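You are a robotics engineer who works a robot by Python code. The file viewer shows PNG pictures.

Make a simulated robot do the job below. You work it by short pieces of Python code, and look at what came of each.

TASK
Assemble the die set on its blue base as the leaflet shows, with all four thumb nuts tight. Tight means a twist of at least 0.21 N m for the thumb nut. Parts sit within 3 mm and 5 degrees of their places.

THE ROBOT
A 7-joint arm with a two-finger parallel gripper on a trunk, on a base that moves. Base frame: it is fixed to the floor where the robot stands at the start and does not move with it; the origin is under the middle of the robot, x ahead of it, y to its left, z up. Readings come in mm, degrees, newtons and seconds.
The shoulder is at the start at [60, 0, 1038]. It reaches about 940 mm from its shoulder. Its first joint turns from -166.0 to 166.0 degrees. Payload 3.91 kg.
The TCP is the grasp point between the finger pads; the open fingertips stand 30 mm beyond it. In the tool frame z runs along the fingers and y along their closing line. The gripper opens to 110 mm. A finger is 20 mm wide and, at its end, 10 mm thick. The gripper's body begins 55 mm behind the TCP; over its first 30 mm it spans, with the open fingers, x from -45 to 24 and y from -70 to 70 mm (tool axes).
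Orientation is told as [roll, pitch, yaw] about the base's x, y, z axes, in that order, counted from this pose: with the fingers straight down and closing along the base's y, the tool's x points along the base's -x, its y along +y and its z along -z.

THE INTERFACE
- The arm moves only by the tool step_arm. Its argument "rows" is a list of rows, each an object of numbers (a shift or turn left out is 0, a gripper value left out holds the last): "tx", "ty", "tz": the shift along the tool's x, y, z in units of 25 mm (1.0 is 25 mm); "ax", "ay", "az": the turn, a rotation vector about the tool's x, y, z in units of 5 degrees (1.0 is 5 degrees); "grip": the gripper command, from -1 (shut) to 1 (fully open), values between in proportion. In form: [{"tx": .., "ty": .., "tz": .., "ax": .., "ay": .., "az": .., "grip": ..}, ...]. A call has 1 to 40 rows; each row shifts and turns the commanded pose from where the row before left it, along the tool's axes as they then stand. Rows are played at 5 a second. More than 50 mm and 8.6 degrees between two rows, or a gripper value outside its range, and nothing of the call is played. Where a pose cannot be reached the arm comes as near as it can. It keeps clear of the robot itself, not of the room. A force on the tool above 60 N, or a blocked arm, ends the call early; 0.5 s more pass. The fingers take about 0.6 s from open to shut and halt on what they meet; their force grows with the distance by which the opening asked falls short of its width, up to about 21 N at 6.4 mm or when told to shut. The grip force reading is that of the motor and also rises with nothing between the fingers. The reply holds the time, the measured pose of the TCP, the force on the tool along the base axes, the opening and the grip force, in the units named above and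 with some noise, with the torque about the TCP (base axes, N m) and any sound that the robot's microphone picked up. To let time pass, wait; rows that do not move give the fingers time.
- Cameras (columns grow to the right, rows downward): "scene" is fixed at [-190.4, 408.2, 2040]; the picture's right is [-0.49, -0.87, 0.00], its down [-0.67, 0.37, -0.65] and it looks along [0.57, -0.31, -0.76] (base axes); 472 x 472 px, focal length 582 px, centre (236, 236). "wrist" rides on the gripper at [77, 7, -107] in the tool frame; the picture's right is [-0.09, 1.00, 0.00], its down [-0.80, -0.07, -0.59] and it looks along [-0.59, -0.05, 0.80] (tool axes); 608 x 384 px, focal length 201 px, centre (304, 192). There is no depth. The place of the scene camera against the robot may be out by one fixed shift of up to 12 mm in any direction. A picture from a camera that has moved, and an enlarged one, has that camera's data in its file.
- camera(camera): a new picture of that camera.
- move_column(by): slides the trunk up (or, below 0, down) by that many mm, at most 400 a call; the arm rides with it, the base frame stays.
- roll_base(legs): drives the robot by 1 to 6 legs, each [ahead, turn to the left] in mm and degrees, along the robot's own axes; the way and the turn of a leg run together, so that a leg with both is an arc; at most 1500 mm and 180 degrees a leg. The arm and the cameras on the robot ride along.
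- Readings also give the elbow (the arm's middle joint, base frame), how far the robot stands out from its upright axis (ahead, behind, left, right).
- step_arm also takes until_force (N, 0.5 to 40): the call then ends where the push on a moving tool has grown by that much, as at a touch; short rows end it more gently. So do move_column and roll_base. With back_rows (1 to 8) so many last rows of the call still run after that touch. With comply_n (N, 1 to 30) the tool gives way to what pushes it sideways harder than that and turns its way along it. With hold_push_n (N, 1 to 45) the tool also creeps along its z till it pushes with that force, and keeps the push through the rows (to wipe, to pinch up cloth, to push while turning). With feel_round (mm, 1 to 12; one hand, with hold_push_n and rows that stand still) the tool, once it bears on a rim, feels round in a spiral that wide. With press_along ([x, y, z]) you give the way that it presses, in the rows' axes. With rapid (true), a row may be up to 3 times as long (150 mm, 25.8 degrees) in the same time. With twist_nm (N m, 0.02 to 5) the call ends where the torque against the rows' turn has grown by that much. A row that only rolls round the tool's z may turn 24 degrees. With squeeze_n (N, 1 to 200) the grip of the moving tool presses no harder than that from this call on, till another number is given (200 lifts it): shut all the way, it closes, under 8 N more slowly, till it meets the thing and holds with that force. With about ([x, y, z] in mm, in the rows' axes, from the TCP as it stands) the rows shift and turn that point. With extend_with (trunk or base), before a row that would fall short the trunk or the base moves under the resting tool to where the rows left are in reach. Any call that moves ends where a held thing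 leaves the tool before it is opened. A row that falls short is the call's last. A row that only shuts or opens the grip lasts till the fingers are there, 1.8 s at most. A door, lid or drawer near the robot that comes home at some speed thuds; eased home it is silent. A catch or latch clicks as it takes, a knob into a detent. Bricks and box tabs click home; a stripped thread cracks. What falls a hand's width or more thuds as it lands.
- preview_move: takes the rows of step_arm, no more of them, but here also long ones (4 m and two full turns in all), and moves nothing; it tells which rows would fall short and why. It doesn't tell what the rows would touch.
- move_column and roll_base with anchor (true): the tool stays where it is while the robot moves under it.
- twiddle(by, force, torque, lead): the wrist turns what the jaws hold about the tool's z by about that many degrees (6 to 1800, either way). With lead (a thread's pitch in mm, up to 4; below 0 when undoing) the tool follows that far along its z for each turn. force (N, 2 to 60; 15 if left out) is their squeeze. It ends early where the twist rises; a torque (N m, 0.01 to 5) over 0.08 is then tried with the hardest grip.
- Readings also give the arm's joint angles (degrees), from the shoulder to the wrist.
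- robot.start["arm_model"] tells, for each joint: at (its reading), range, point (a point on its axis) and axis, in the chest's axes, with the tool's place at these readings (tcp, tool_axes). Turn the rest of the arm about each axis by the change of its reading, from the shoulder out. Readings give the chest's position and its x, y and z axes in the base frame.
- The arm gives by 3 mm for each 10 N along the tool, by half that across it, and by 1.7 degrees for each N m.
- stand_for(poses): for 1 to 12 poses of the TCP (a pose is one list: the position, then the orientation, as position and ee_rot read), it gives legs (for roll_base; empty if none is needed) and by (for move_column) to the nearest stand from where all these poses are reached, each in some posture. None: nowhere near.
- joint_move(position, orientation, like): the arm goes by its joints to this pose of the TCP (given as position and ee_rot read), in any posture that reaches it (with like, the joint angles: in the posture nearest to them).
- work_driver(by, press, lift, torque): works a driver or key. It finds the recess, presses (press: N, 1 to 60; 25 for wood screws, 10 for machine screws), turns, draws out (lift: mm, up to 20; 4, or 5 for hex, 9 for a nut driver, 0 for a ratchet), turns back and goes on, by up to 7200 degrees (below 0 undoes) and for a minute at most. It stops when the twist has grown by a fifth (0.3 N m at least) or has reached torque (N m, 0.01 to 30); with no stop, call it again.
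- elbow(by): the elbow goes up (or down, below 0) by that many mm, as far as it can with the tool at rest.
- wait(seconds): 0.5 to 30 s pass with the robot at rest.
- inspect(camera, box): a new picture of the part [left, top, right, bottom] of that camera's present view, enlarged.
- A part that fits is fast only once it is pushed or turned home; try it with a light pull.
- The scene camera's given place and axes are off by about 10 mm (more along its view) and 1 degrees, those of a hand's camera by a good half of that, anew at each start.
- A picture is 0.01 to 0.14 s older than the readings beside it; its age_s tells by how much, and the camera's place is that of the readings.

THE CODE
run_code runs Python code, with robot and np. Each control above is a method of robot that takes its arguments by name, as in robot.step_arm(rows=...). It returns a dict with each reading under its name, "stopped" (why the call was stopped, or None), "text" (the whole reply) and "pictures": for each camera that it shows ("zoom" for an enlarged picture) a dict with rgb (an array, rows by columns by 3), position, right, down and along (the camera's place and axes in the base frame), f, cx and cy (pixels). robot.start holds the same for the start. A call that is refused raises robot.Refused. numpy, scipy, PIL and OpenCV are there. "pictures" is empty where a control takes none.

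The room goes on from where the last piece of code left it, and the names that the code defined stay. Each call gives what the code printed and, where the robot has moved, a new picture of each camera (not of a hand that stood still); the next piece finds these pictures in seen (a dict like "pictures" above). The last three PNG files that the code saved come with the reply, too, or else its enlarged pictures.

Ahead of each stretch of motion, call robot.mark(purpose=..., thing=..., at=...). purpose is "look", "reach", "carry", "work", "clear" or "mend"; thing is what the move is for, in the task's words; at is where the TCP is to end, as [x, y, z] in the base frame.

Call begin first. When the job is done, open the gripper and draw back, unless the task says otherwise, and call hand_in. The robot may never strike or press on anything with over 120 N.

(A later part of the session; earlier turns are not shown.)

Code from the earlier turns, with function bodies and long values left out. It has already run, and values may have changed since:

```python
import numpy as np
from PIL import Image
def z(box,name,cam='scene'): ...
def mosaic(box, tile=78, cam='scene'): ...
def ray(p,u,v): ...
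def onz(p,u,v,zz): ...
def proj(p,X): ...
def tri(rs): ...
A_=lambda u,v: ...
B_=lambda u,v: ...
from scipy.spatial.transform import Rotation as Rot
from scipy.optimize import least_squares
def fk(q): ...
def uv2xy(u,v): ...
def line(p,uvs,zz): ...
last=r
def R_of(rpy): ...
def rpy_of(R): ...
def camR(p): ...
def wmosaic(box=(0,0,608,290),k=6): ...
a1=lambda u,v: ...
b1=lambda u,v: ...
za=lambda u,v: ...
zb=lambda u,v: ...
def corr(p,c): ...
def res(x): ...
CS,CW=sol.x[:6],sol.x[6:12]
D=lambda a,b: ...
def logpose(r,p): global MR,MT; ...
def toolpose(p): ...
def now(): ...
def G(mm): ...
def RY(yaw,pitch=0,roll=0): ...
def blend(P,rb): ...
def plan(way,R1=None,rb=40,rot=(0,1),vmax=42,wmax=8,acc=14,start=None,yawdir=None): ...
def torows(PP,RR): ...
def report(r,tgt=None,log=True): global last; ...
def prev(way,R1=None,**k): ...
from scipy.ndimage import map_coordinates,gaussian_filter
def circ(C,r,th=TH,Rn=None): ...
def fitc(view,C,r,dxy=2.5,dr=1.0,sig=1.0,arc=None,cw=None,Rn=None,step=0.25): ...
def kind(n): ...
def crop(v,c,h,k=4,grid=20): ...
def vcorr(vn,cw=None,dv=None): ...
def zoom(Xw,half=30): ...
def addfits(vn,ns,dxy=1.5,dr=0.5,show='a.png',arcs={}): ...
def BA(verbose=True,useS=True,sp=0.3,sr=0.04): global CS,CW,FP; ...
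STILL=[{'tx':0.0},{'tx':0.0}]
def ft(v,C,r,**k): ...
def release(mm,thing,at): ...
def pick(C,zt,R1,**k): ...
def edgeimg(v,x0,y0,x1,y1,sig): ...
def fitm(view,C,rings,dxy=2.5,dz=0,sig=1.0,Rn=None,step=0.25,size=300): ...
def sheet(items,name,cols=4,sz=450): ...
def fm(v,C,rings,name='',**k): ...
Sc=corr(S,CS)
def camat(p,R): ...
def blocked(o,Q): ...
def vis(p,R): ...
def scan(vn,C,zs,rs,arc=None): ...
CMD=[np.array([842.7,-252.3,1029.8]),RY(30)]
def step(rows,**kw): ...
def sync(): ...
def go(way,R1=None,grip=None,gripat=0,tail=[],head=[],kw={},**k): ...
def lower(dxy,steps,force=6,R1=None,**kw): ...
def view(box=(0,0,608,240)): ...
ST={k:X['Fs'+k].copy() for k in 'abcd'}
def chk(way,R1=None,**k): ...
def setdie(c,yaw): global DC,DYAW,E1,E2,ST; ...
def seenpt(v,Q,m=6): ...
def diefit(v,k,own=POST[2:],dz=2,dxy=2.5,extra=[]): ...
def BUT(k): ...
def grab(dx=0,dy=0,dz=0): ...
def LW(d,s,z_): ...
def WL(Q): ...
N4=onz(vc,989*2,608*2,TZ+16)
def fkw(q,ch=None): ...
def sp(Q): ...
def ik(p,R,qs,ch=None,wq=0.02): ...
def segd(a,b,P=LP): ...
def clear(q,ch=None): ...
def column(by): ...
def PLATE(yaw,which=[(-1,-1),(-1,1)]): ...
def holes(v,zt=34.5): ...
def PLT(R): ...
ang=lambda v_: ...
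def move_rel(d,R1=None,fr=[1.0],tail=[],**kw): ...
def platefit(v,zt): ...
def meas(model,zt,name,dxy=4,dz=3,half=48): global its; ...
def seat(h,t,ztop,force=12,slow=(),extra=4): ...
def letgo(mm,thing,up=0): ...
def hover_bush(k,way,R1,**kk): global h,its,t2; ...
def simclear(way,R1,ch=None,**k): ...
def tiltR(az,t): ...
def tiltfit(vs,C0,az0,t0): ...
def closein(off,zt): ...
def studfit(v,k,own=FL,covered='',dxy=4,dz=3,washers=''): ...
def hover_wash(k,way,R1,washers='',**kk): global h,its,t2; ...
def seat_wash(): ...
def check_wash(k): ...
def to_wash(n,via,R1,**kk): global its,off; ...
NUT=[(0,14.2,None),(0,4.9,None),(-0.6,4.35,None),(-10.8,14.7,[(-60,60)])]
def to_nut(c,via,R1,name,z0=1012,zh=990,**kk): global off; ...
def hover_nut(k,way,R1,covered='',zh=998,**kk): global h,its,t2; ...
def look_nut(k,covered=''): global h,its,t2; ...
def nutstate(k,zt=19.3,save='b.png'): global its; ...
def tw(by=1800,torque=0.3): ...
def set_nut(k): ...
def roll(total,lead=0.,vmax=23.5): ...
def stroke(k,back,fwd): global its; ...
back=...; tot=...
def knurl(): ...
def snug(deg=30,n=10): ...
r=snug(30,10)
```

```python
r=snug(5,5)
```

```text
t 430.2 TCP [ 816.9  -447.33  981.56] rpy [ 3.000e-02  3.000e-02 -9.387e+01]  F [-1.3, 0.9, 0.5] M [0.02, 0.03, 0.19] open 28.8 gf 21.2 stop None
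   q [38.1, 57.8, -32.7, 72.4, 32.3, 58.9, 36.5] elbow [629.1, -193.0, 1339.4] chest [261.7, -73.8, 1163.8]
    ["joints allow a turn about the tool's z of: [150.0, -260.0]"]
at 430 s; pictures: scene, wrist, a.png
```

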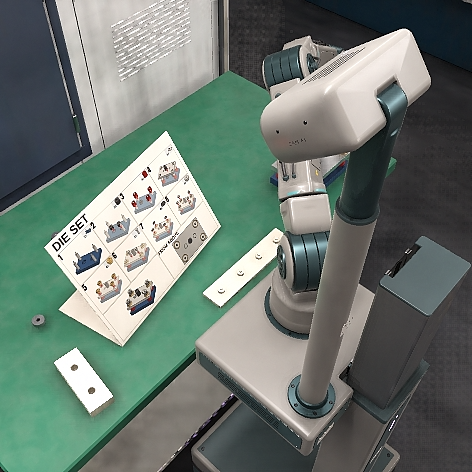

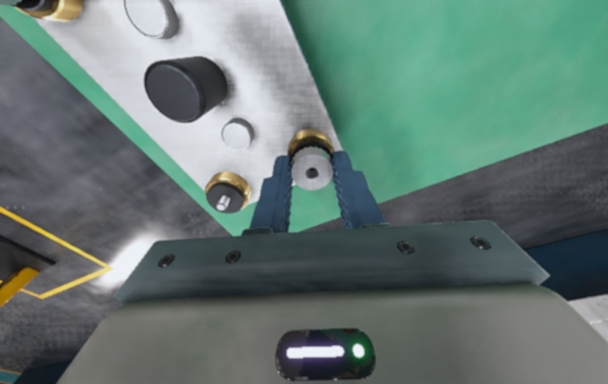

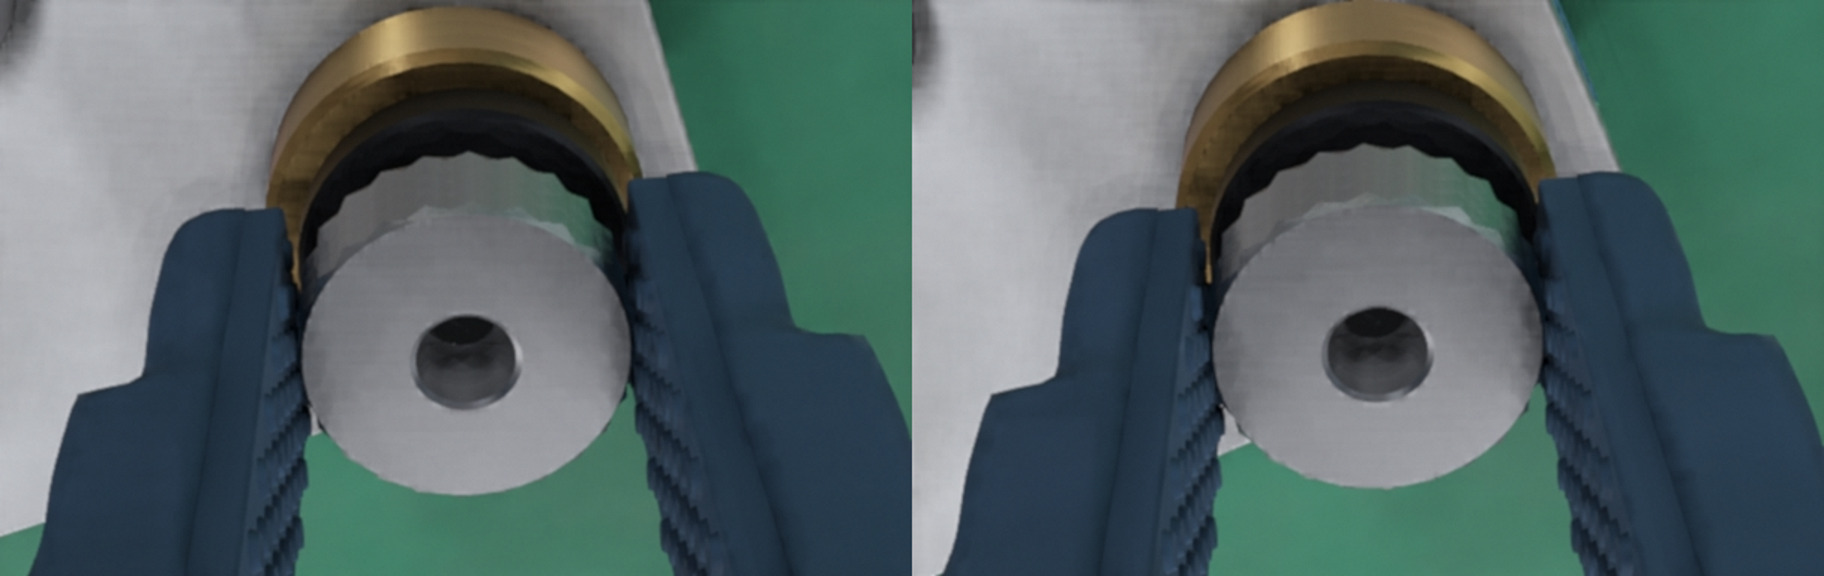

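```python
def phase(pz=None):
    p,R=now();pz=zoom(p+R@[0,0,30],36) if pz is None else pz
    f=fitm(pz,p+R@[0,0,19.2],NUT,dxy=2,dz=1.5);c=f['C'];v=corr(pz,CW)
    th=np.radians(np.arange(-50,50,0.5));rs=np.arange(13.2,16.2,0.05)
    P=c+np.stack([np.cos(th)[:,None]*rs,np.sin(th)[:,None]*rs,10.8+0*th[:,None]*rs],-1)@R.T
    q=proj(v,P)-0.5;L=map_coordinates(gaussian_filter(pz['rgb'].astype(float).mean(2),1),[q[...,1],q[...,0]],order=1)
    re=rs[np.argmin(np.gradient(L,axis=1),1)];re=re-np.polyval(np.polyfit(th,re,2),th)
    best=max(range(18,31),key=lambda n:abs((re*np.exp(1j*n*th)).sum()))
    z_=(re*np.exp(1j*24*th)).sum();return best,round(np.degrees(np.angle(z_))/24,1),round(abs(z_)/len(th),3)
print(phase())
for i in range(8):
    r=step([dict(az=0.2)]*2);print(r['t'],r['moment'],r['wrist_force'],r['opening'],r['grip_force'],round(rpy_of(now()[1])[2],1),phase())
```

```text
(24, np.float64(0.6), np.float64(0.108))
430.8 [-0.03, 0.0, 0.2] [-2.0, -1.6, -0.3] 28.8 20.4 -95.4 (24, np.float64(-1.0), np.float64(0.109))
431.4 [0.04, 0.0, 0.26] [-3.6, 1.0, -0.6] 28.9 21.0 -97.4 (24, np.float64(-2.6), np.float64(0.113))
432.0 [-0.01, 0.02, 0.26] [-2.9, -1.4, 0.9] 28.9 20.5 -99.3 (24, np.float64(-4.3), np.float64(0.115))
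432.6 [-0.03, 0.01, 0.27] [-3.3, -1.3, 0.1] 29.2 20.7 -101.3 (24, np.float64(-5.8), np.float64(0.108))
433.8 [-0.03, 0.07, 0.19] [-0.7, 0.0, -2.1] 29.2 20.7 -103.9 (24, np.float64(6.6), np.float64(0.109))
434.5 [0.03, 0.01, 0.21] [-1.5, -0.3, -0.4] 29.1 21.0 -105.8 (24, np.float64(5.5), np.float64(0.106))
435.2 [0.01, -0.01, 0.21] [-1.0, 0.4, 0.4] 29.1 21.0 -107.8 (24, np.float64(3.5), np.float64(0.114))
435.8 [-0.01, 0.03, 0.2] [-1.7, -1.0, 0.2] 29.1 20.9 -109.5 (24, np.float64(2.1), np.float64(0.111))
at 436 s; pictures: scene, wrist, 1914_zoom.png, 1920_zoom.png, 1926_zoom.png
```

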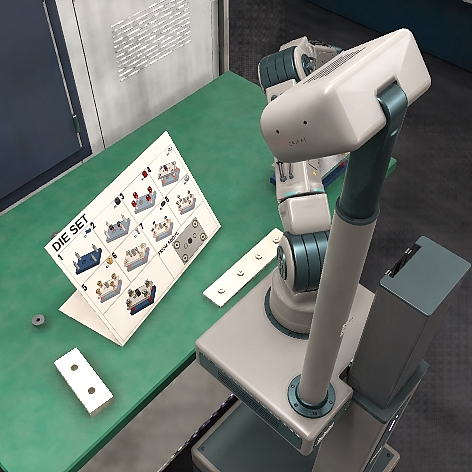

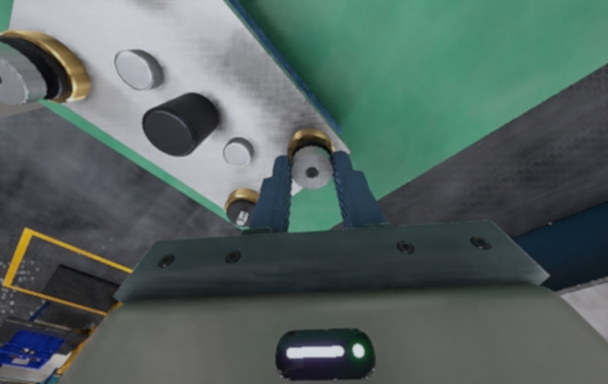

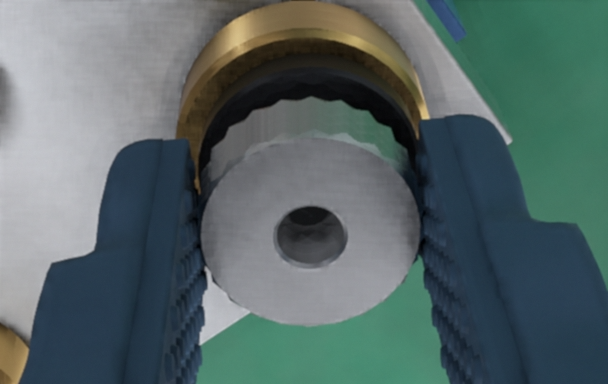

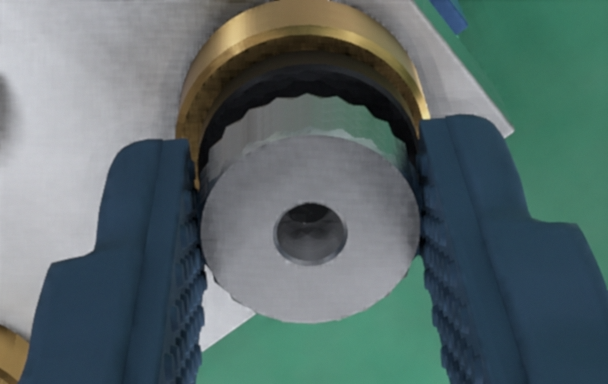

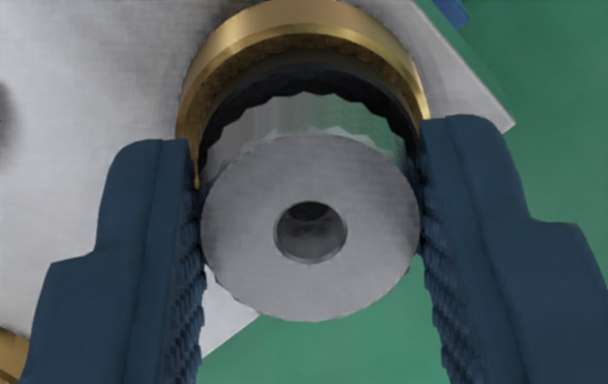

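```python
print(last['joint angles']);last=r
sync();CH=np.array(r['chest position']);p=CMD[0].copy()
way=[[p[0],p[1],1040],LW(275,-40,1110),[N4[0],N4[1],1095],[N4[0],N4[1],897]]
kk=dict(rb=[30,90,55],rot=(0.05,0.78))
simclear(way,RY(62),**kk);chk(way,RY(62),**kk)
N3=onz(Sc,*B_(229,778),876.5);print(N3,WL(N3))
for yaw in(30,90,120):
  for q3 in(0,-20,-40,-60):
    q=np.array([-45+q3*0.6,58,q3,82,-q3,42,60-yaw],float)
    def f(q):
        a,b,_=fkw(q);return np.r_[a-np.r_[N3[:2],896],np.degrees(Rot.from_matrix(RY(yaw).T@b).as_rotvec())*3,q[2]-q3]
    q=least_squares(f,q).x;p_,R_,pp=fkw(q)
    print(yaw,q.round(0),clear(q),'body',min(segd(p_+R_@[x,-62,z_],p_+R_@[x,62,z_])[0] for x in(-45,24) for z_ in(-55,-90,-120)).round(0))
```

```text
[38.1, 57.8, -32.7, 72.4, 32.3, 58.9, 36.5]
{'fore': 93.0, 'fore2': 116.0, 'upper': 189.0, 'hand': 119.0, 'cam': 97.0, 'fing': 113.0, 'body': 93.0} [-17.  67.  -0.  58.   0.  54. -28.] 0.0
32 rows every row is in reach
[648.95359069 443.35715487 876.5       ] [204.68690235 468.79479877 876.5       ]
30 [-39.  57.  -0.  82.   0.  41.  27.] {'fore': 43.0, 'fore2': 177.0, 'upper': 278.0, 'hand': 77.0, 'cam': 60.0} body 81.0
30 [-51.  59. -20.  82.  25.  44.  10.] {'fore': 49.0, 'fore2': 184.0, 'upper': 290.0, 'hand': 77.0, 'cam': 60.0} body 81.0
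30 [-63.  65. -40.  82.  48.  51.  -4.] {'fore': 55.0, 'fore2': 191.0, 'upper': 296.0, 'hand': 77.0, 'cam': 60.0} body 81.0
30 [-72.  75. -60.  82.  69.  64. -13.] {'fore': 60.0, 'fore2': 199.0, 'upper': 302.0, 'hand': 77.0, 'cam': 60.0} body 81.0
90 [-39.  57.   0.  82.   0.  41. -33.] {'fore': 43.0, 'fore2': 177.0, 'upper': 278.0, 'hand': 77.0, 'cam': 55.0} body 74.0
90 [-51.  59. -20.  82.  25.  44. -50.] {'fore': 49.0, 'fore2': 184.0, 'upper': 290.0, 'hand': 77.0, 'cam': 55.0} body 74.0
90 [-63.  65. -40.  82.  48.  51. -64.] {'fore': 55.0, 'fore2': 191.0, 'upper': 296.0, 'hand': 77.0, 'cam': 55.0} body 74.0
90 [-72.  75. -60.  82.  69.  64. -73.] {'fore': 60.0, 'fore2': 199.0, 'upper': 302.0, 'hand': 77.0, 'cam': 55.0} body 74.0
120 [-39.  57.   0.  82.   0.  41. -63.] {'fore': 43.0, 'fore2': 177.0, 'upper': 278.0, 'hand': 77.0, 'cam': 94.0} body 54.0
120 [-51.  59. -20.  82.  25.  44. -80.] {'fore': 49.0, 'fore2': 184.0, 'upper': 290.0, 'hand': 77.0, 'cam': 94.0} body 54.0
120 [-63.  65. -40.  82.  48.  51. -94.] {'fore': 55.0, 'fore2': 191.0, 'upper': 296.0, 'hand': 77.0, 'cam': 94.0} body 54.0
120 [ -72.   75.  -60.   82.   69.   64. -103.] {'fore': 60.0, 'fore2': 199.0, 'upper': 302.0, 'hand': 77.0, 'cam': 94.0} body 54.0
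at 436 s; pictures: scene, wrist
```

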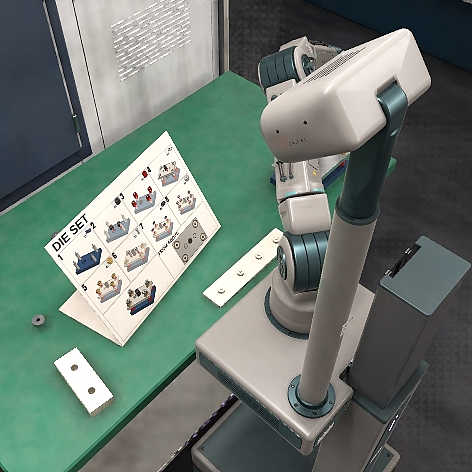

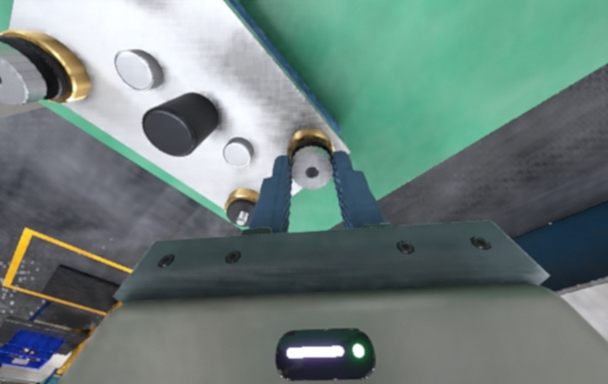

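```python
letgo(52,'thumb nut')
robot.mark(purpose='reach',thing='thumb nut',at=[N4[0],N4[1],895.5])
go(way,RY(62),acc=12,tail=STILL,**kk)
its=[];off=meas(NUT,20,'nut4',dxy=5,dz=4,half=40);sheet(its,'a.png')
V33=view((304,0,608,300));Image.fromarray(V33['rgb']).resize((1216,1200)).save('b.png')
```

```text
open 52.1 [-0.1, 0.2, 0.0]
t 444.1 TCP [878.85 324.76 896.15] rpy [-3.000e-02  1.900e-01  6.176e+01] ('err', array([ 6.46,  0.26, -0.85])) F [-0.1, 0.5, -0.3] M [-0.02, 0.01, -0.01] open 52.1 gf 0.1 stop None
   q [-16.7, 68.5, -0.4, 55.9, 0.3, 55.7, -27.6] elbow [621.1, 150.4, 1269.4] chest [261.5, -73.6, 1163.0]
    ['mean force: [-0.42, -0.27, -0.34]', "joints allow a turn about the tool's z of: [220.0, -160.0]"]
nut4 [874.   325.94 876.05] s2.16 tool [ 1.19  4.83 20.09]
at 444 s; pictures: scene, wrist, a.png, b.png
```

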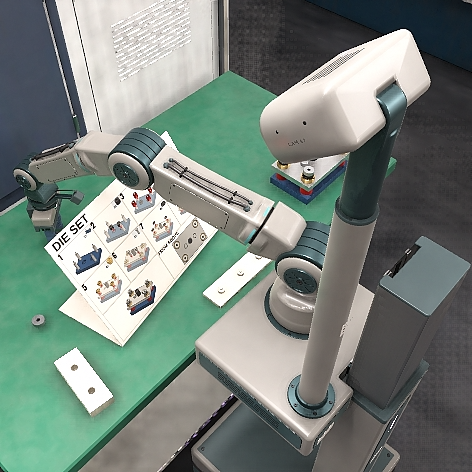

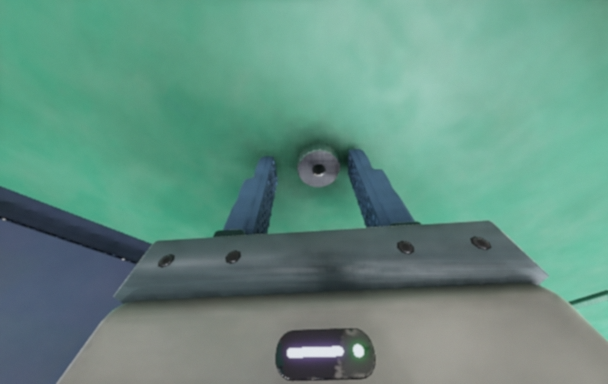

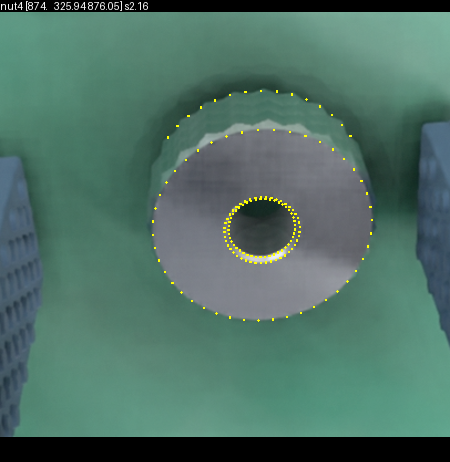

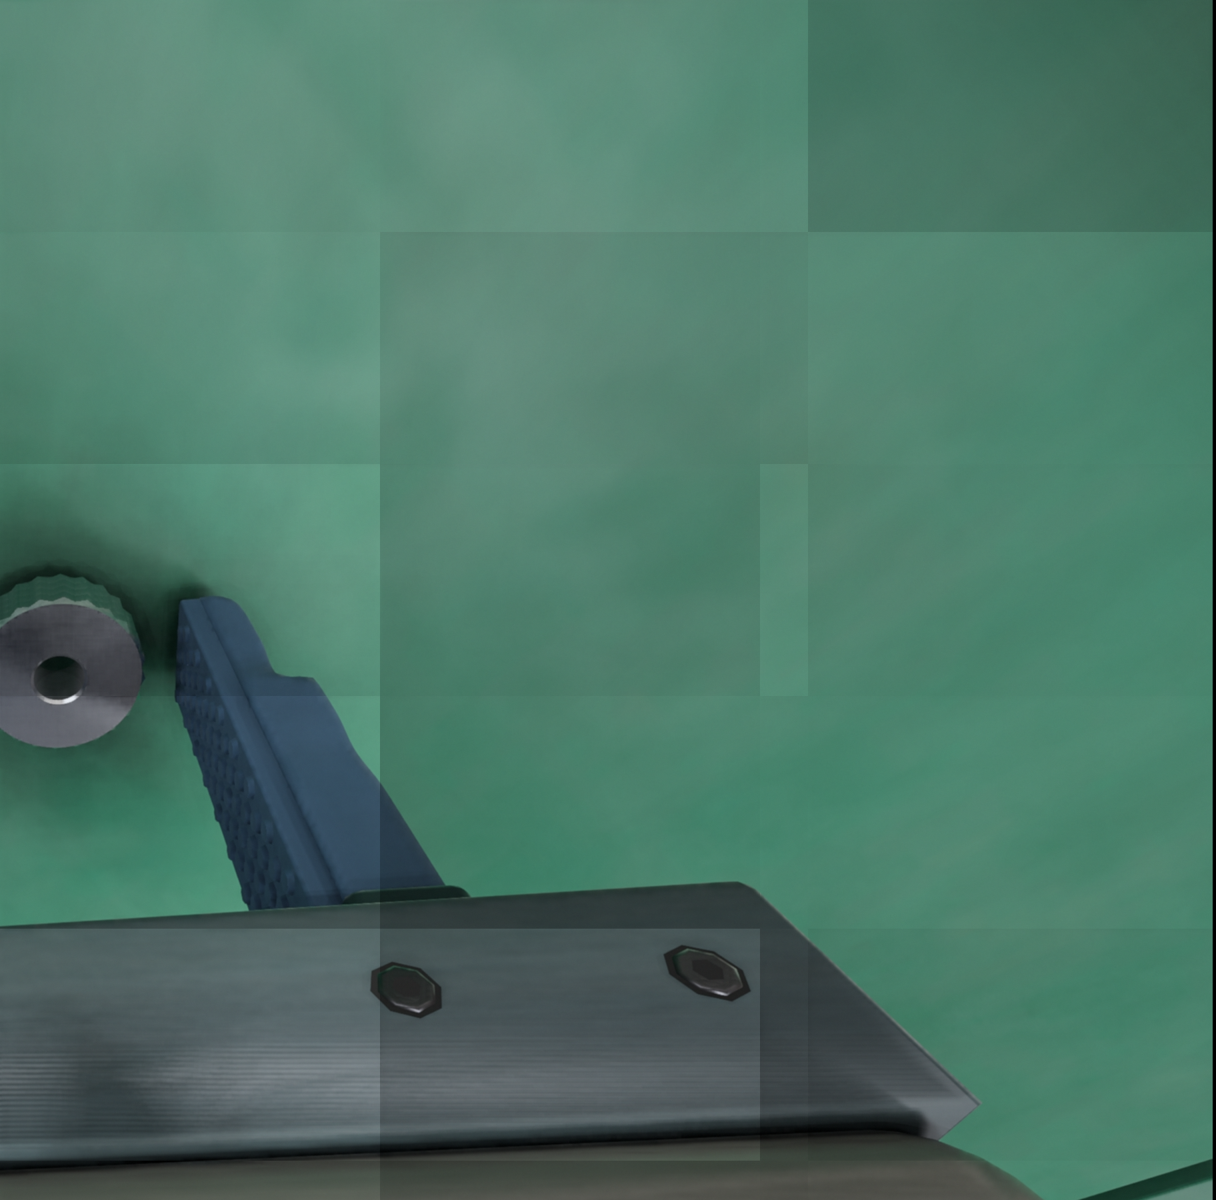

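```python
p=CMD[0]+CMD[1]@[off[0],off[1],off[2]-19.3]
robot.mark(purpose='reach',thing='thumb nut',at=[float(x) for x in p])
grab(off[0],off[1],off[2]-19.3)
its=[];o=meas(NUT,19.3,'held4',dxy=3,dz=3,half=40);sheet(its,'b.png');print(o)
p=CMD[0].copy();s=ST['c']
way=[[p[0],p[1],1105],LW(275,-40,1110),[s[0],s[1],1040],[s[0],s[1],998]]
print(np.round(way,0))
simclear(way,RY(75),rb=[50,80,25],rot=(0.45,0.95))
chk(way,RY(75),rb=[50,80,25],rot=(0.45,0.95),acc=12)
```

```text
t 445.4 TCP [874.76 326.82 894.93] rpy [-0.15 -0.28 61.76]  F [0.6, -0.3, 1.1] M [0.0, -0.02, -0.01] open 28.8 gf 20.5 stop None
   q [-16.8, 67.7, -0.3, 57.7, 0.4, 54.3, -27.5] elbow [614.7, 149.9, 1273.0] chest [260.5, -73.2, 1163.3]
    ["joints allow a turn about the tool's z of: [220.0, -170.0]"]
held4 [874.62 326.8  875.98] s2.05 tool [ 0.18  0.16 18.94]
[ 0.17785618  0.16054979 18.94035756]
[[ 874.  326. 1105.]
 [ 960.   35. 1110.]
 [ 736. -473. 1040.]
 [ 736. -473.  998.]]
{'fore': 92.0, 'fore2': 113.0, 'upper': 185.0, 'hand': 111.0, 'cam': 114.0, 'fing': 65.0, 'body': 55.0} [  62.   46.   -1.   85.    1.   50. -121.] 0.0
29 rows every row is in reach
at 445 s; pictures: scene, wrist, b.png
```

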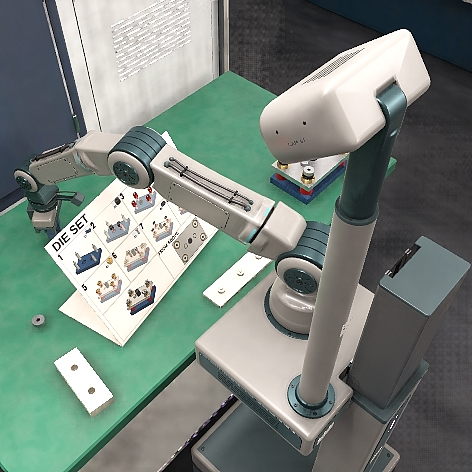

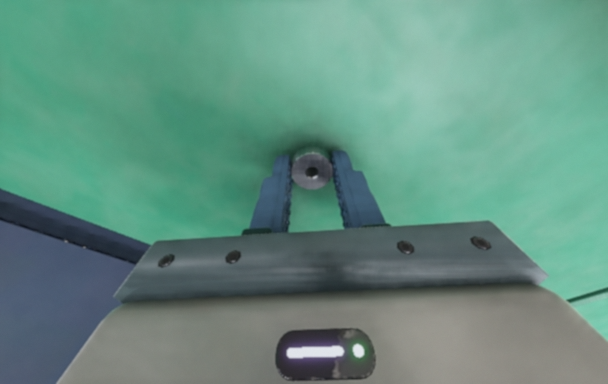

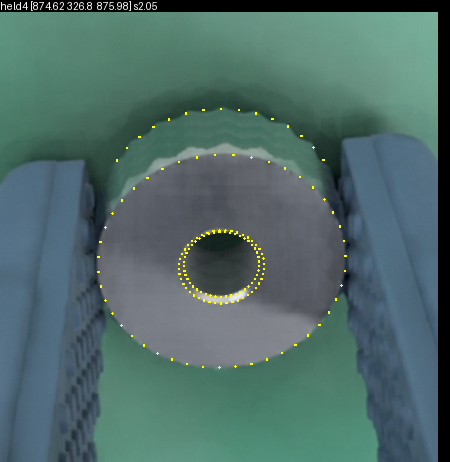

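```python
v=hover_nut('c',[[p[0],p[1],1105],list(LW(275,-40,1110)),[s[0],s[1],1040]],RY(75),covered='bd',rb=[50,80,25],rot=(0.45,0.95))
```

```text
{'fore': 92.0, 'fore2': 113.0, 'upper': 185.0, 'hand': 111.0, 'cam': 114.0, 'fing': 65.0, 'body': 55.0} [  62.   46.   -1.   85.    1.   50. -121.] 0.0
29 rows every row is in reach
t 451.7 TCP [ 734.72 -471.99  998.28] rpy [-0.45 -0.23 74.97] ('err', array([-1.54,  0.99,  0.28])) F [0.6, 0.2, -1.1] M [-0.03, 0.02, 0.01] open 28.8 gf 20.4 stop None
   q [61.8, 45.7, -1.8, 85.1, 2.1, 49.0, -121.6] elbow [530.1, -264.3, 1401.8] chest [261.2, -72.8, 1164.5]
    ['mean force: [-0.2, -0.35, -0.64]', "joints allow a turn about the tool's z of: [330.0, -90.0]"]
held [ 734.64 -472.39  979.7 ] s2.36 tool [ 0.47  0.12 18.57]
stud c via d [ 737.58 -473.15  954.87] s2.05 tool [ 0.55 -2.72 43.42]
flange [ 737.63 -473.15  954.87] s2.53 tool [ 0.54 -2.77 43.42]
offset [  2.93  -0.76 -24.83]
at 452 s; pictures: scene, wrist, b.png
```

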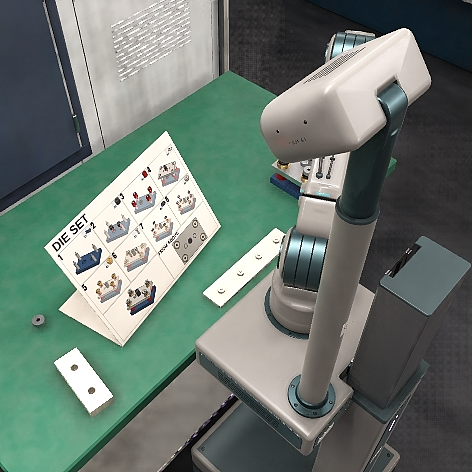

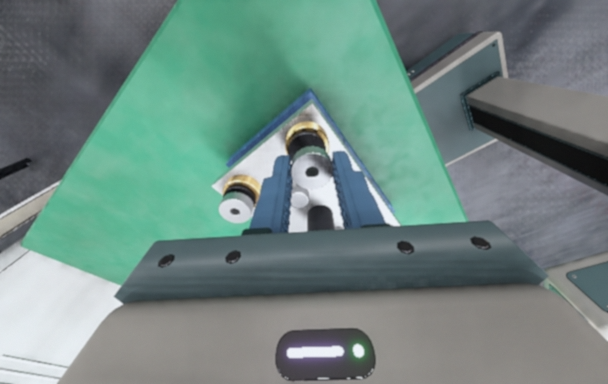

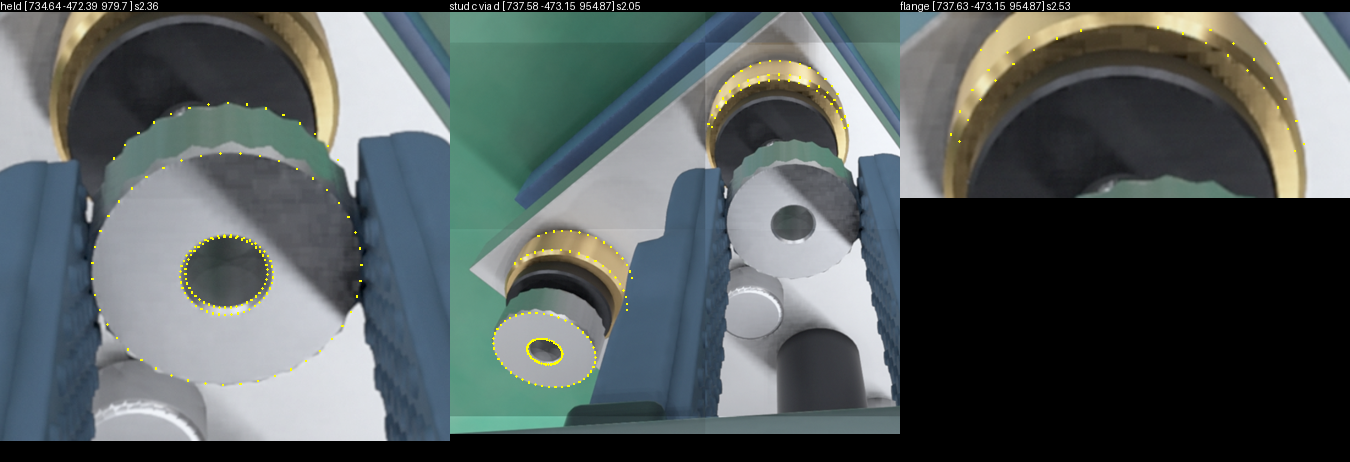

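```python
dd,ot=set_nut('c');print(dd,ot)
```

```text
t 454.4 TCP [ 735.7  -473.15  985.92] rpy [-0.32 -0.27 74.99]  F [-0.4, 0.6, 0.3] M [-0.03, 0.04, 0.01] open 28.8 gf 21.0 stop stopped in row 11: the force on the tool changed by as much as was asked; the commanded pose now lies on the row's line, as far along as the tool got
   q [61.8, 47.1, -1.7, 84.5, 2.1, 48.3, -121.5] elbow [533.6, -267.0, 1396.8] chest [261.1, -72.8, 1164.5]
    ["joints allow a turn about the tool's z of: [330.0, -90.0]", "stopped in row 11: the force on the tool changed by as much as was asked; the commanded pose now lies on the row's line, as far along as the tool got"]
went down 12.4 of 11.8
nut [ 735.68 -473.32  967.06] s2.33 tool [ 0.26  0.08 18.86]
stud [ 735.76 -473.76  955.07] s2.39 tool [ 0.72 -0.05 30.85]
nut - stud [-0.08  0.44 11.99]
[-0.08235657  0.43965303 11.99239592] [ 0.25868286  0.07917568 18.85667008]
at 454 s; pictures: scene, wrist, b.png
```

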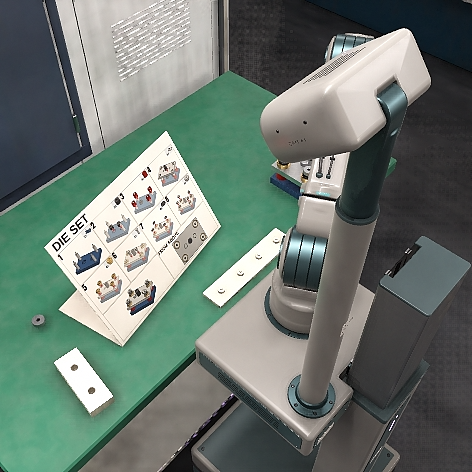

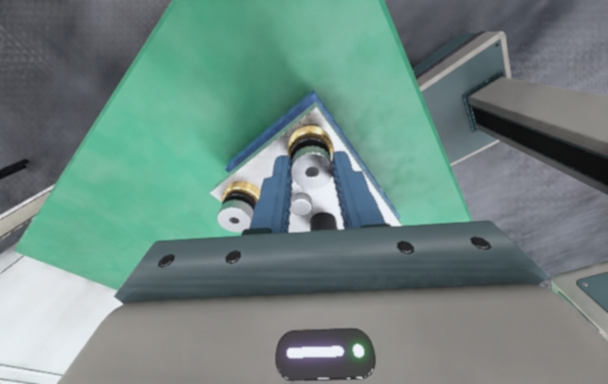

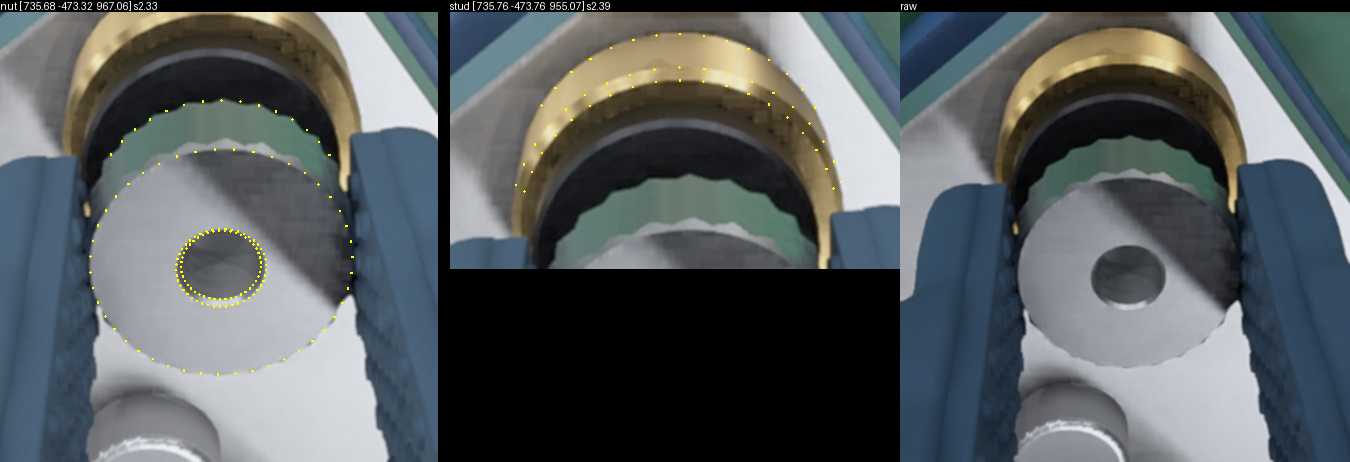

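```python
s=ST['c'];robot.mark(purpose='work',thing='thumb nut',at=[s[0],s[1],982.])
r=step(roll(270),hold_push_n=4,twist_nm=0.2,about=[float(ot[0]),float(ot[1]),0]);report(r,log=False)
a,b=nutstate('c')
```

```text
t 457.8 TCP [ 736.27 -474.78  984.59] rpy [8.0000e-02 1.0000e-02 1.6453e+02]  F [1.0, -1.0, 2.4] M [0.0, -0.02, 0.05] open 28.7 gf 20.8 stop None
   q [30.5, 61.5, -55.6, 84.5, 54.2, 63.3, 116.0] elbow [646.4, -157.3, 1328.5] chest [261.0, -72.7, 1164.6]
    ["joints allow a turn about the tool's z of: [60.0, -360.0]"]
nut [ 736.29 -474.97  965.69] s2.43 tool [ 0.07  0.16 18.9 ]
stud [ 737.03 -475.13  955.07] s2.18 tool [ 0.82  0.1  29.52]
nut - stud [-0.74  0.16 10.62]
at 458 s; pictures: scene, wrist, b.png
```

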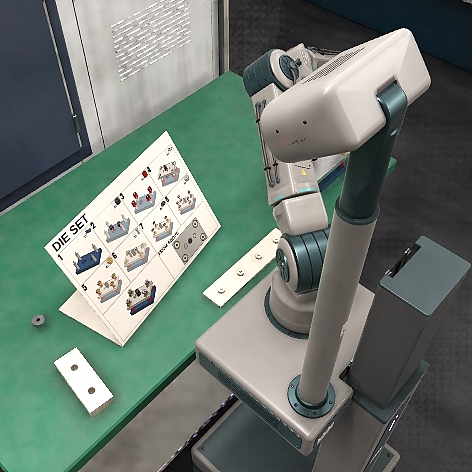

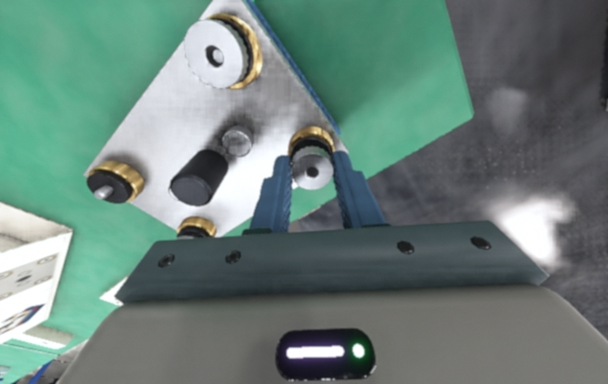

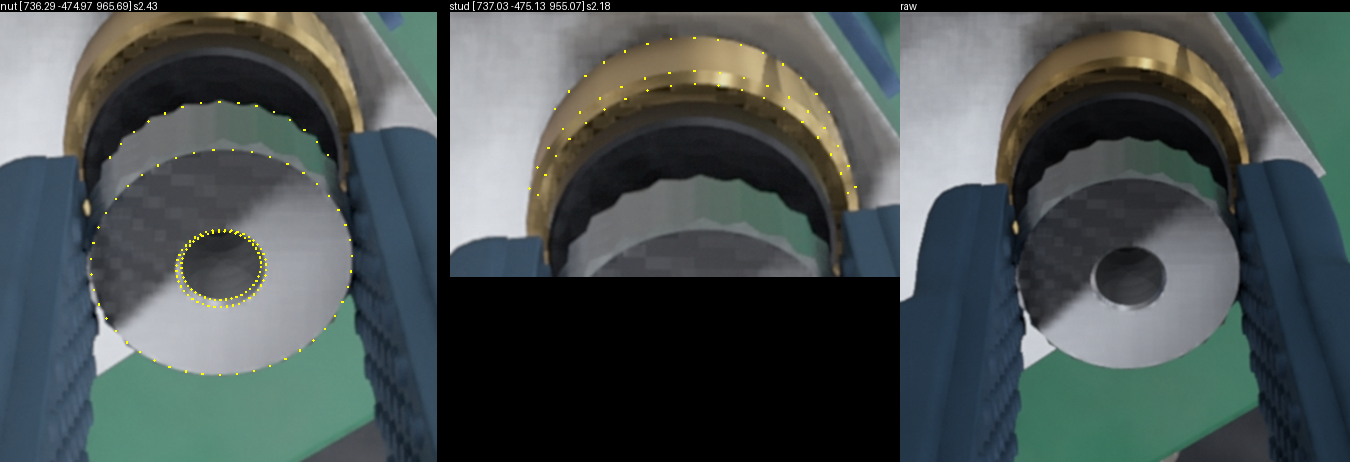

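```python
back=270;tot=270
for i in range(6):
    r,t_=stroke('c',back,270);back=t_;tot+=t_
    a,b=nutstate('c')
    if r['stopped'] or np.linalg.norm(r['wrist_force'])>15 or np.linalg.norm((a-b)[:2])>2: break
print(tot);report(r,log=False)
```

```text
regrip [ 736.46 -474.64  966.29] s2.31 tool [ 0.76 -1.01 16.64]
turned 270 F [-3.1, 1.9, -1.0] M [0.0, 0.02, 0.06] stop None q [30.9, 61.5, -55.1, 84.2, 54.1, 63.4, 116.1]
nut [ 735.89 -473.29  965.85] s2.48 tool [-0.18  0.14 18.3 ]
stud [ 736.36 -473.31  955.07] s2.19 tool [ 0.28  0.1  29.09]
nut - stud [-0.47  0.02 10.79]
regrip [ 735.89 -474.07  965.22] s2.44 tool [-0.05  1.69 19.53]
turned 270 F [-0.6, 0.2, 0.3] M [-0.04, -0.02, 0.0] stop None q [30.5, 61.4, -55.6, 84.8, 54.7, 63.1, 114.9]
nut [ 735.08 -473.9   964.4 ] s2.43 tool [-0.05  0.16 19.54]
stud [ 735.64 -474.03  955.07] s2.16 tool [ 0.47  0.14 28.88]
nut - stud [-0.56  0.13  9.34]
regrip [ 736.33 -472.81  964.52] s2.40 tool [-0.48 -0.16 19.18]
turned 270 F [0.3, 0.1, 1.2] M [0.04, -0.03, 0.03] stop None q [30.6, 61.4, -55.3, 84.8, 54.5, 62.7, 114.6]
nut [ 736.02 -474.18  963.45] s2.42 tool [-0.28  0.15 19.3 ]
stud [ 736.56 -474.28  955.07] s2.21 tool [ 0.23  0.1  27.68]
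nut - stud [-0.54  0.1   8.38]
regrip [ 736.14 -474.08  963.75] s2.38 tool [-0.69 -0.63 18.85]
turned 270 F [-2.2, -1.4, 0.1] M [0.03, -0.02, 0.06] stop None q [30.5, 61.6, -55.4, 84.7, 54.6, 62.8, 114.5]
nut [ 736.22 -473.45  962.73] s2.45 tool [-0.11  0.15 19.11]
stud [ 736.74 -473.61  955.07] s2.17 tool [ 0.39  0.16 26.78]
nut - stud [-0.52  0.16  7.67]
regrip [ 737.   -473.69  962.71] s2.33 tool [ 1.16  0.52 18.72]
turned 134 F [0.3, 1.1, 0.3] M [-0.01, 0.03, -0.17] stop stopped in row 8: the torque grew by the amount asked; the commanded pose is now the measured one q [44.1, 51.5, -30.0, 84.3, 30.0, 52.3, -7.6]
nut [ 736.5  -473.72  963.06] s2.38 tool [ 0.27  0.14 19.69]
stud [ 736.59 -473.76  955.07] s2.22 tool [ 0.2   0.15 27.68]
nut - stud [-0.08  0.04  7.99]
1485.1630665951056
t 495.8 TCP [ 736.44 -474.06  982.75] rpy [ 2.700e-01 -5.000e-02 -5.787e+01]  F [0.3, 1.1, 0.3] M [-0.01, 0.03, -0.17] open 28.8 gf 21.0 stop stopped in row 8: the torque grew by the amount asked; the commanded pose is now the measured one
   q [44.1, 51.5, -30.0, 84.3, 30.0, 52.3, -7.6] elbow [596.1, -213.8, 1373.7] chest [261.5, -74.2, 1164.1]
    ["joints allow a turn about the tool's z of: [200.0, -220.0]", 'stopped in row 8: the torque grew by the amount asked; the commanded pose is now the measured one']
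at 496 s; pictures: scene, wrist, b.png
```

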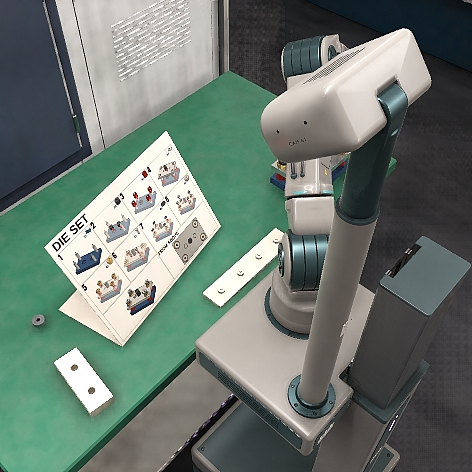

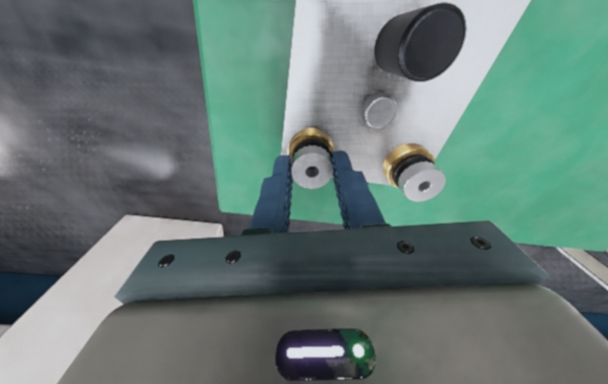

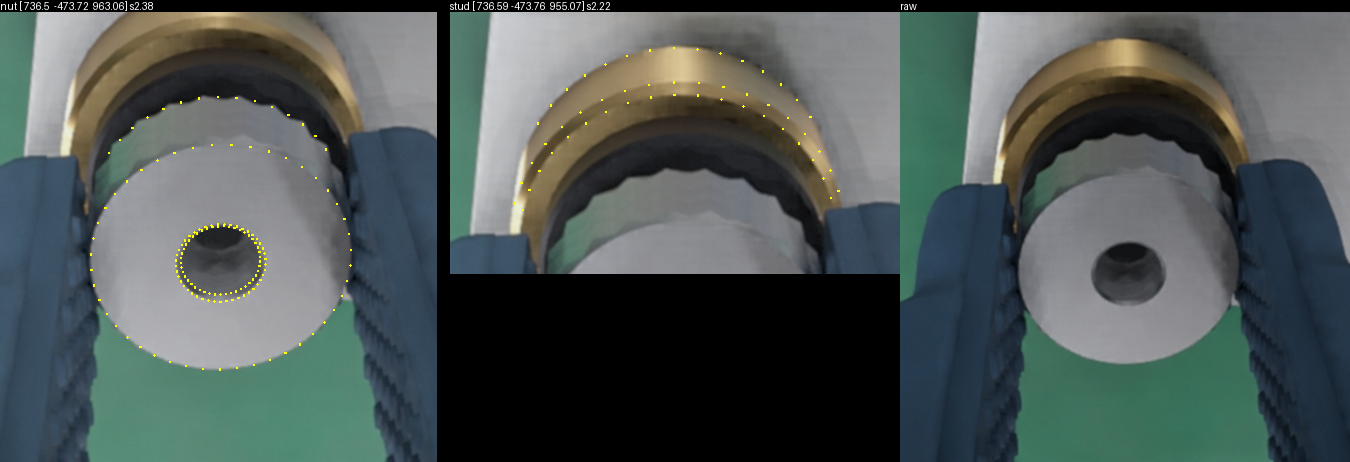

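```python
def tight(deg,n,hold=3,**kw):
    ph0=phase();y0=rpy_of(now()[1])[2]
    r=step([dict(az=deg/n/5)]*n+[dict(tx=0.)]*hold,twist_nm=0.6,**kw)
    ph1=phase();y1=rpy_of(now()[1])[2]
    print('hand turned',round(y0-y1,1),'phase',ph0,ph1,'M',r['moment'],'F',r['wrist_force'],'open',r['opening'],r['stopped'])
    print([l for l in r['text'].split('\n') if 'mean' in l]);return r
r=tight(22,14)
```

```text
hand turned 21.4 phase (24, np.float64(-2.0), np.float64(0.113)) (24, np.float64(-5.2), np.float64(0.111)) M [-0.04, 0.07, 0.19] F [0.7, -0.1, 0.6] open 28.9 None
['mean force: [-0.38, 0.54, 0.19]']
at 499 s; pictures: scene, wrist, 2105_zoom.png, 2111_zoom.png
```

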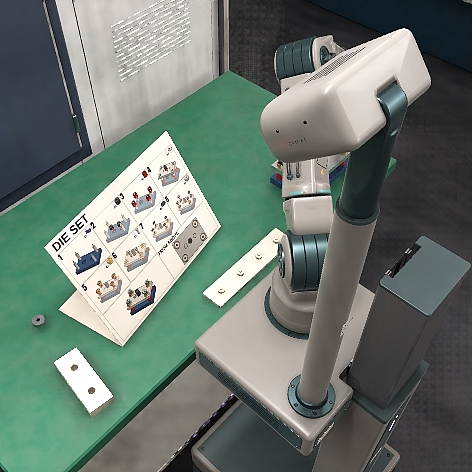

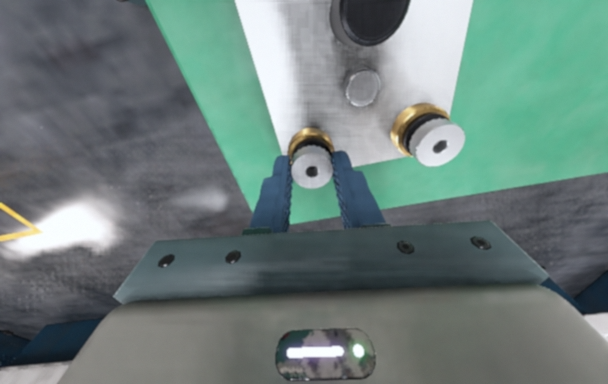

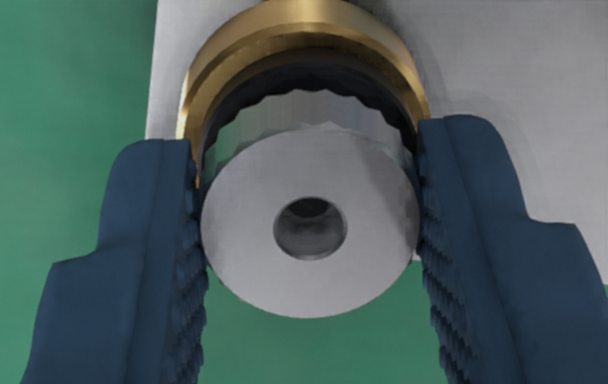

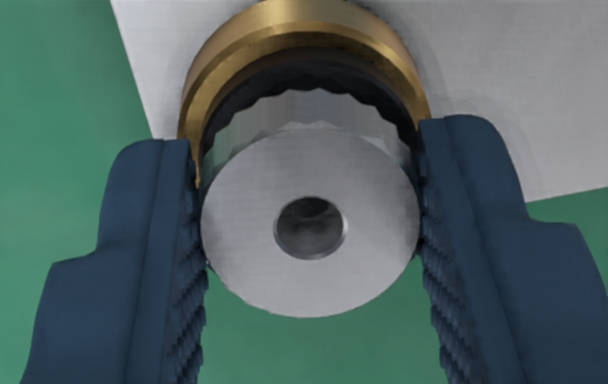

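```python
for i in range(6):
    r=tight(4,3,hold=2)
    if r['moment'][2]>=0.27: break
Image.fromarray(zoom(now()[0]+now()[1]@[0,0,30],36)['rgb']).save('a.png')
```

```text
hand turned 3.7 phase (24, np.float64(-5.2), np.float64(0.111)) (24, np.float64(-6.1), np.float64(0.109)) M [0.01, 0.04, 0.26] F [-0.5, -0.7, 0.0] open 28.9 None
['mean force: [-1.05, -0.06, 0.13]']
hand turned 3.8 phase (24, np.float64(-6.1), np.float64(0.109)) (24, np.float64(6.7), np.float64(0.106)) M [-0.05, 0.01, 0.25] F [-1.1, 0.0, 0.7] open 28.9 None
['mean force: [-1.22, -0.67, 0.69]']
hand turned 4.3 phase (24, np.float64(6.7), np.float64(0.106)) (24, np.float64(2.9), np.float64(0.113)) M [0.02, 0.03, 0.2] F [-0.8, -0.4, 0.8] open 29.2 None
['mean force: [-0.89, 0.39, 0.49]']
hand turned 4.2 phase (24, np.float64(2.9), np.float64(0.112)) (24, np.float64(-1.0), np.float64(0.113)) M [-0.04, 0.02, 0.15] F [-0.5, 0.7, -1.0] open 29.2 None
['mean force: [0.03, -0.19, 0.76]']
hand turned 4.0 phase (24, np.float64(-1.0), np.float64(0.113)) (24, np.float64(-4.6), np.float64(0.114)) M [-0.01, 0.11, 0.14] F [-1.6, -1.5, -0.5] open 29.1 None
['mean force: [-2.45, -0.44, -0.14]']
hand turned 3.8 phase (24, np.float64(-4.6), np.float64(0.114)) (24, np.float64(6.5), np.float64(0.111)) M [0.01, 0.01, 0.12] F [-0.8, 0.5, -0.4] open 29.1 None
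['mean force: [-1.98, -0.37, -0.03]']
at 506 s; pictures: scene, wrist, a.png
```

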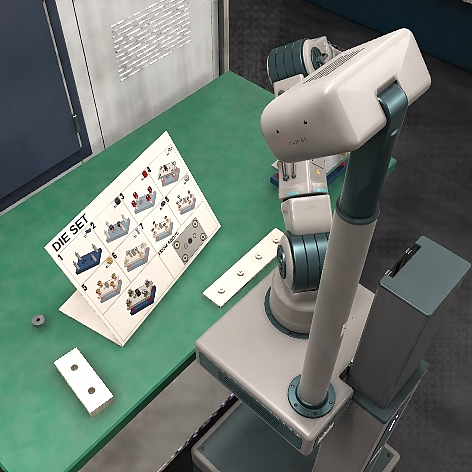

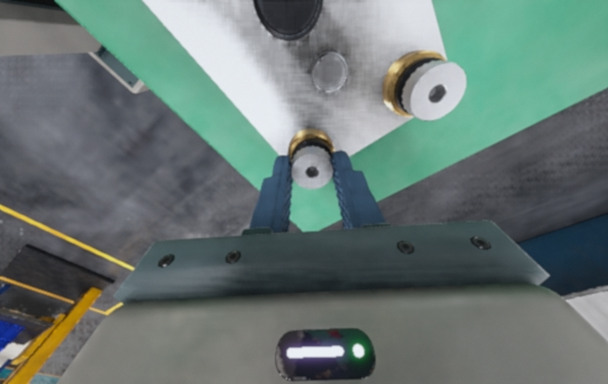

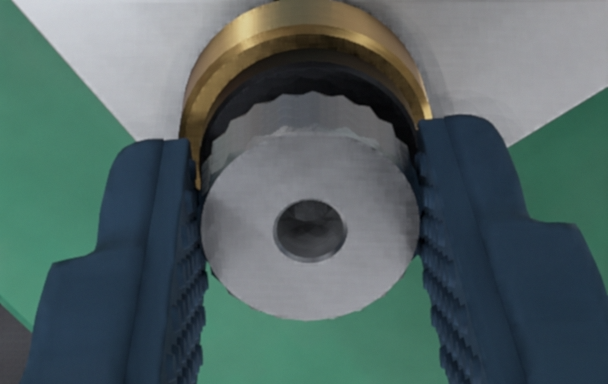

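```python
rr=robot.camera(camera='wrist');print(rr.keys());print(rr['text'])
its=[];o=meas(NUT,19.7,'now',dxy=2.5,dz=2.5,half=40)
```

```text
dict_keys(['stopped', 'text', 'taken', 'pictures'])
taken
now [ 735.67 -474.82  961.06] s2.37 tool [-0.17  0.09 19.86]
at 506 s; pictures: 2182_zoom.png
```

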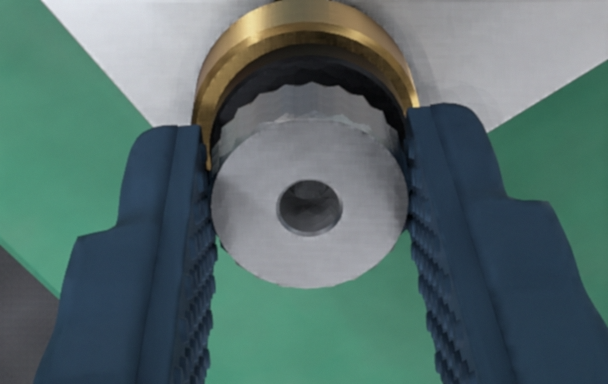

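```python
def mz(n=4):
    v=[robot.wait(seconds=0.5)['moment'][2] for _ in range(n)];print('   Mz',v,round(np.mean(v),3));return np.mean(v)
r=step([dict(grip=G(38))]);print(r['opening'],r['moment'],r['wrist_force'])
its=[];o=meas(NUT,19.7,'regrip',dxy=2.5,dz=2.5,half=40);print(phase())
o=np.clip(o-[0,0.15,19.3],-2,2)
rows=([dict(tx=o[0]/25,ty=o[1]/25,tz=o[2]/25)] if np.linalg.norm(o[:2])>0.6 or abs(o[2])>1.2 else [])+[dict(grip=-1)]
r=step(rows);print(r['opening'],r['moment'],r['wrist_force'],phase())
for i in range(5):
    r=tight(3,2,hold=1)
    if r['moment'][2]>=0.24:
        if mz(4)>=0.245: break
Image.fromarray(zoom(now()[0]+now()[1]@[0,0,30],36)['rgb']).save('a.png')
```

```text
38.1 [-0.02, 0.01, 0.03] [0.5, 0.7, -0.3]
regrip [ 736.58 -474.6   961.02] s2.33 tool [-0.18 -0.23 20.66]
(24, np.float64(5.7), np.float64(0.111))
29.0 [0.05, -0.03, -0.02] [1.2, -0.3, 0.8] (24, np.float64(5.5), np.float64(0.11))
hand turned 2.4 phase (24, np.float64(5.6), np.float64(0.111)) (24, np.float64(3.7), np.float64(0.117)) M [0.01, -0.07, 0.19] F [2.8, 1.4, 0.9] open 29.0 None
[]
hand turned 2.7 phase (24, np.float64(3.7), np.float64(0.116)) (24, np.float64(1.2), np.float64(0.111)) M [-0.05, 0.0, 0.21] F [2.8, 1.3, 0.6] open 28.9 None
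[]
hand turned 3.1 phase (24, np.float64(1.2), np.float64(0.11)) (24, np.float64(-1.5), np.float64(0.113)) M [0.02, -0.01, 0.24] F [4.1, 0.6, 2.9] open 28.9 None
[]
   Mz [0.14, 0.12, 0.13, 0.09] 0.12
hand turned 2.9 phase (24, np.float64(-2.0), np.float64(0.116)) (24, np.float64(-4.3), np.float64(0.116)) M [-0.02, -0.04, 0.16] F [1.7, 1.8, 3.4] open 28.7 None
[]
hand turned 3.0 phase (24, np.float64(-4.3), np.float64(0.115)) (24, np.float64(-7.0), np.float64(0.11)) M [-0.01, 0.0, 0.17] F [0.0, 0.1, 1.1] open 28.7 None
[]
at 513 s; pictures: scene, wrist, a.png
```

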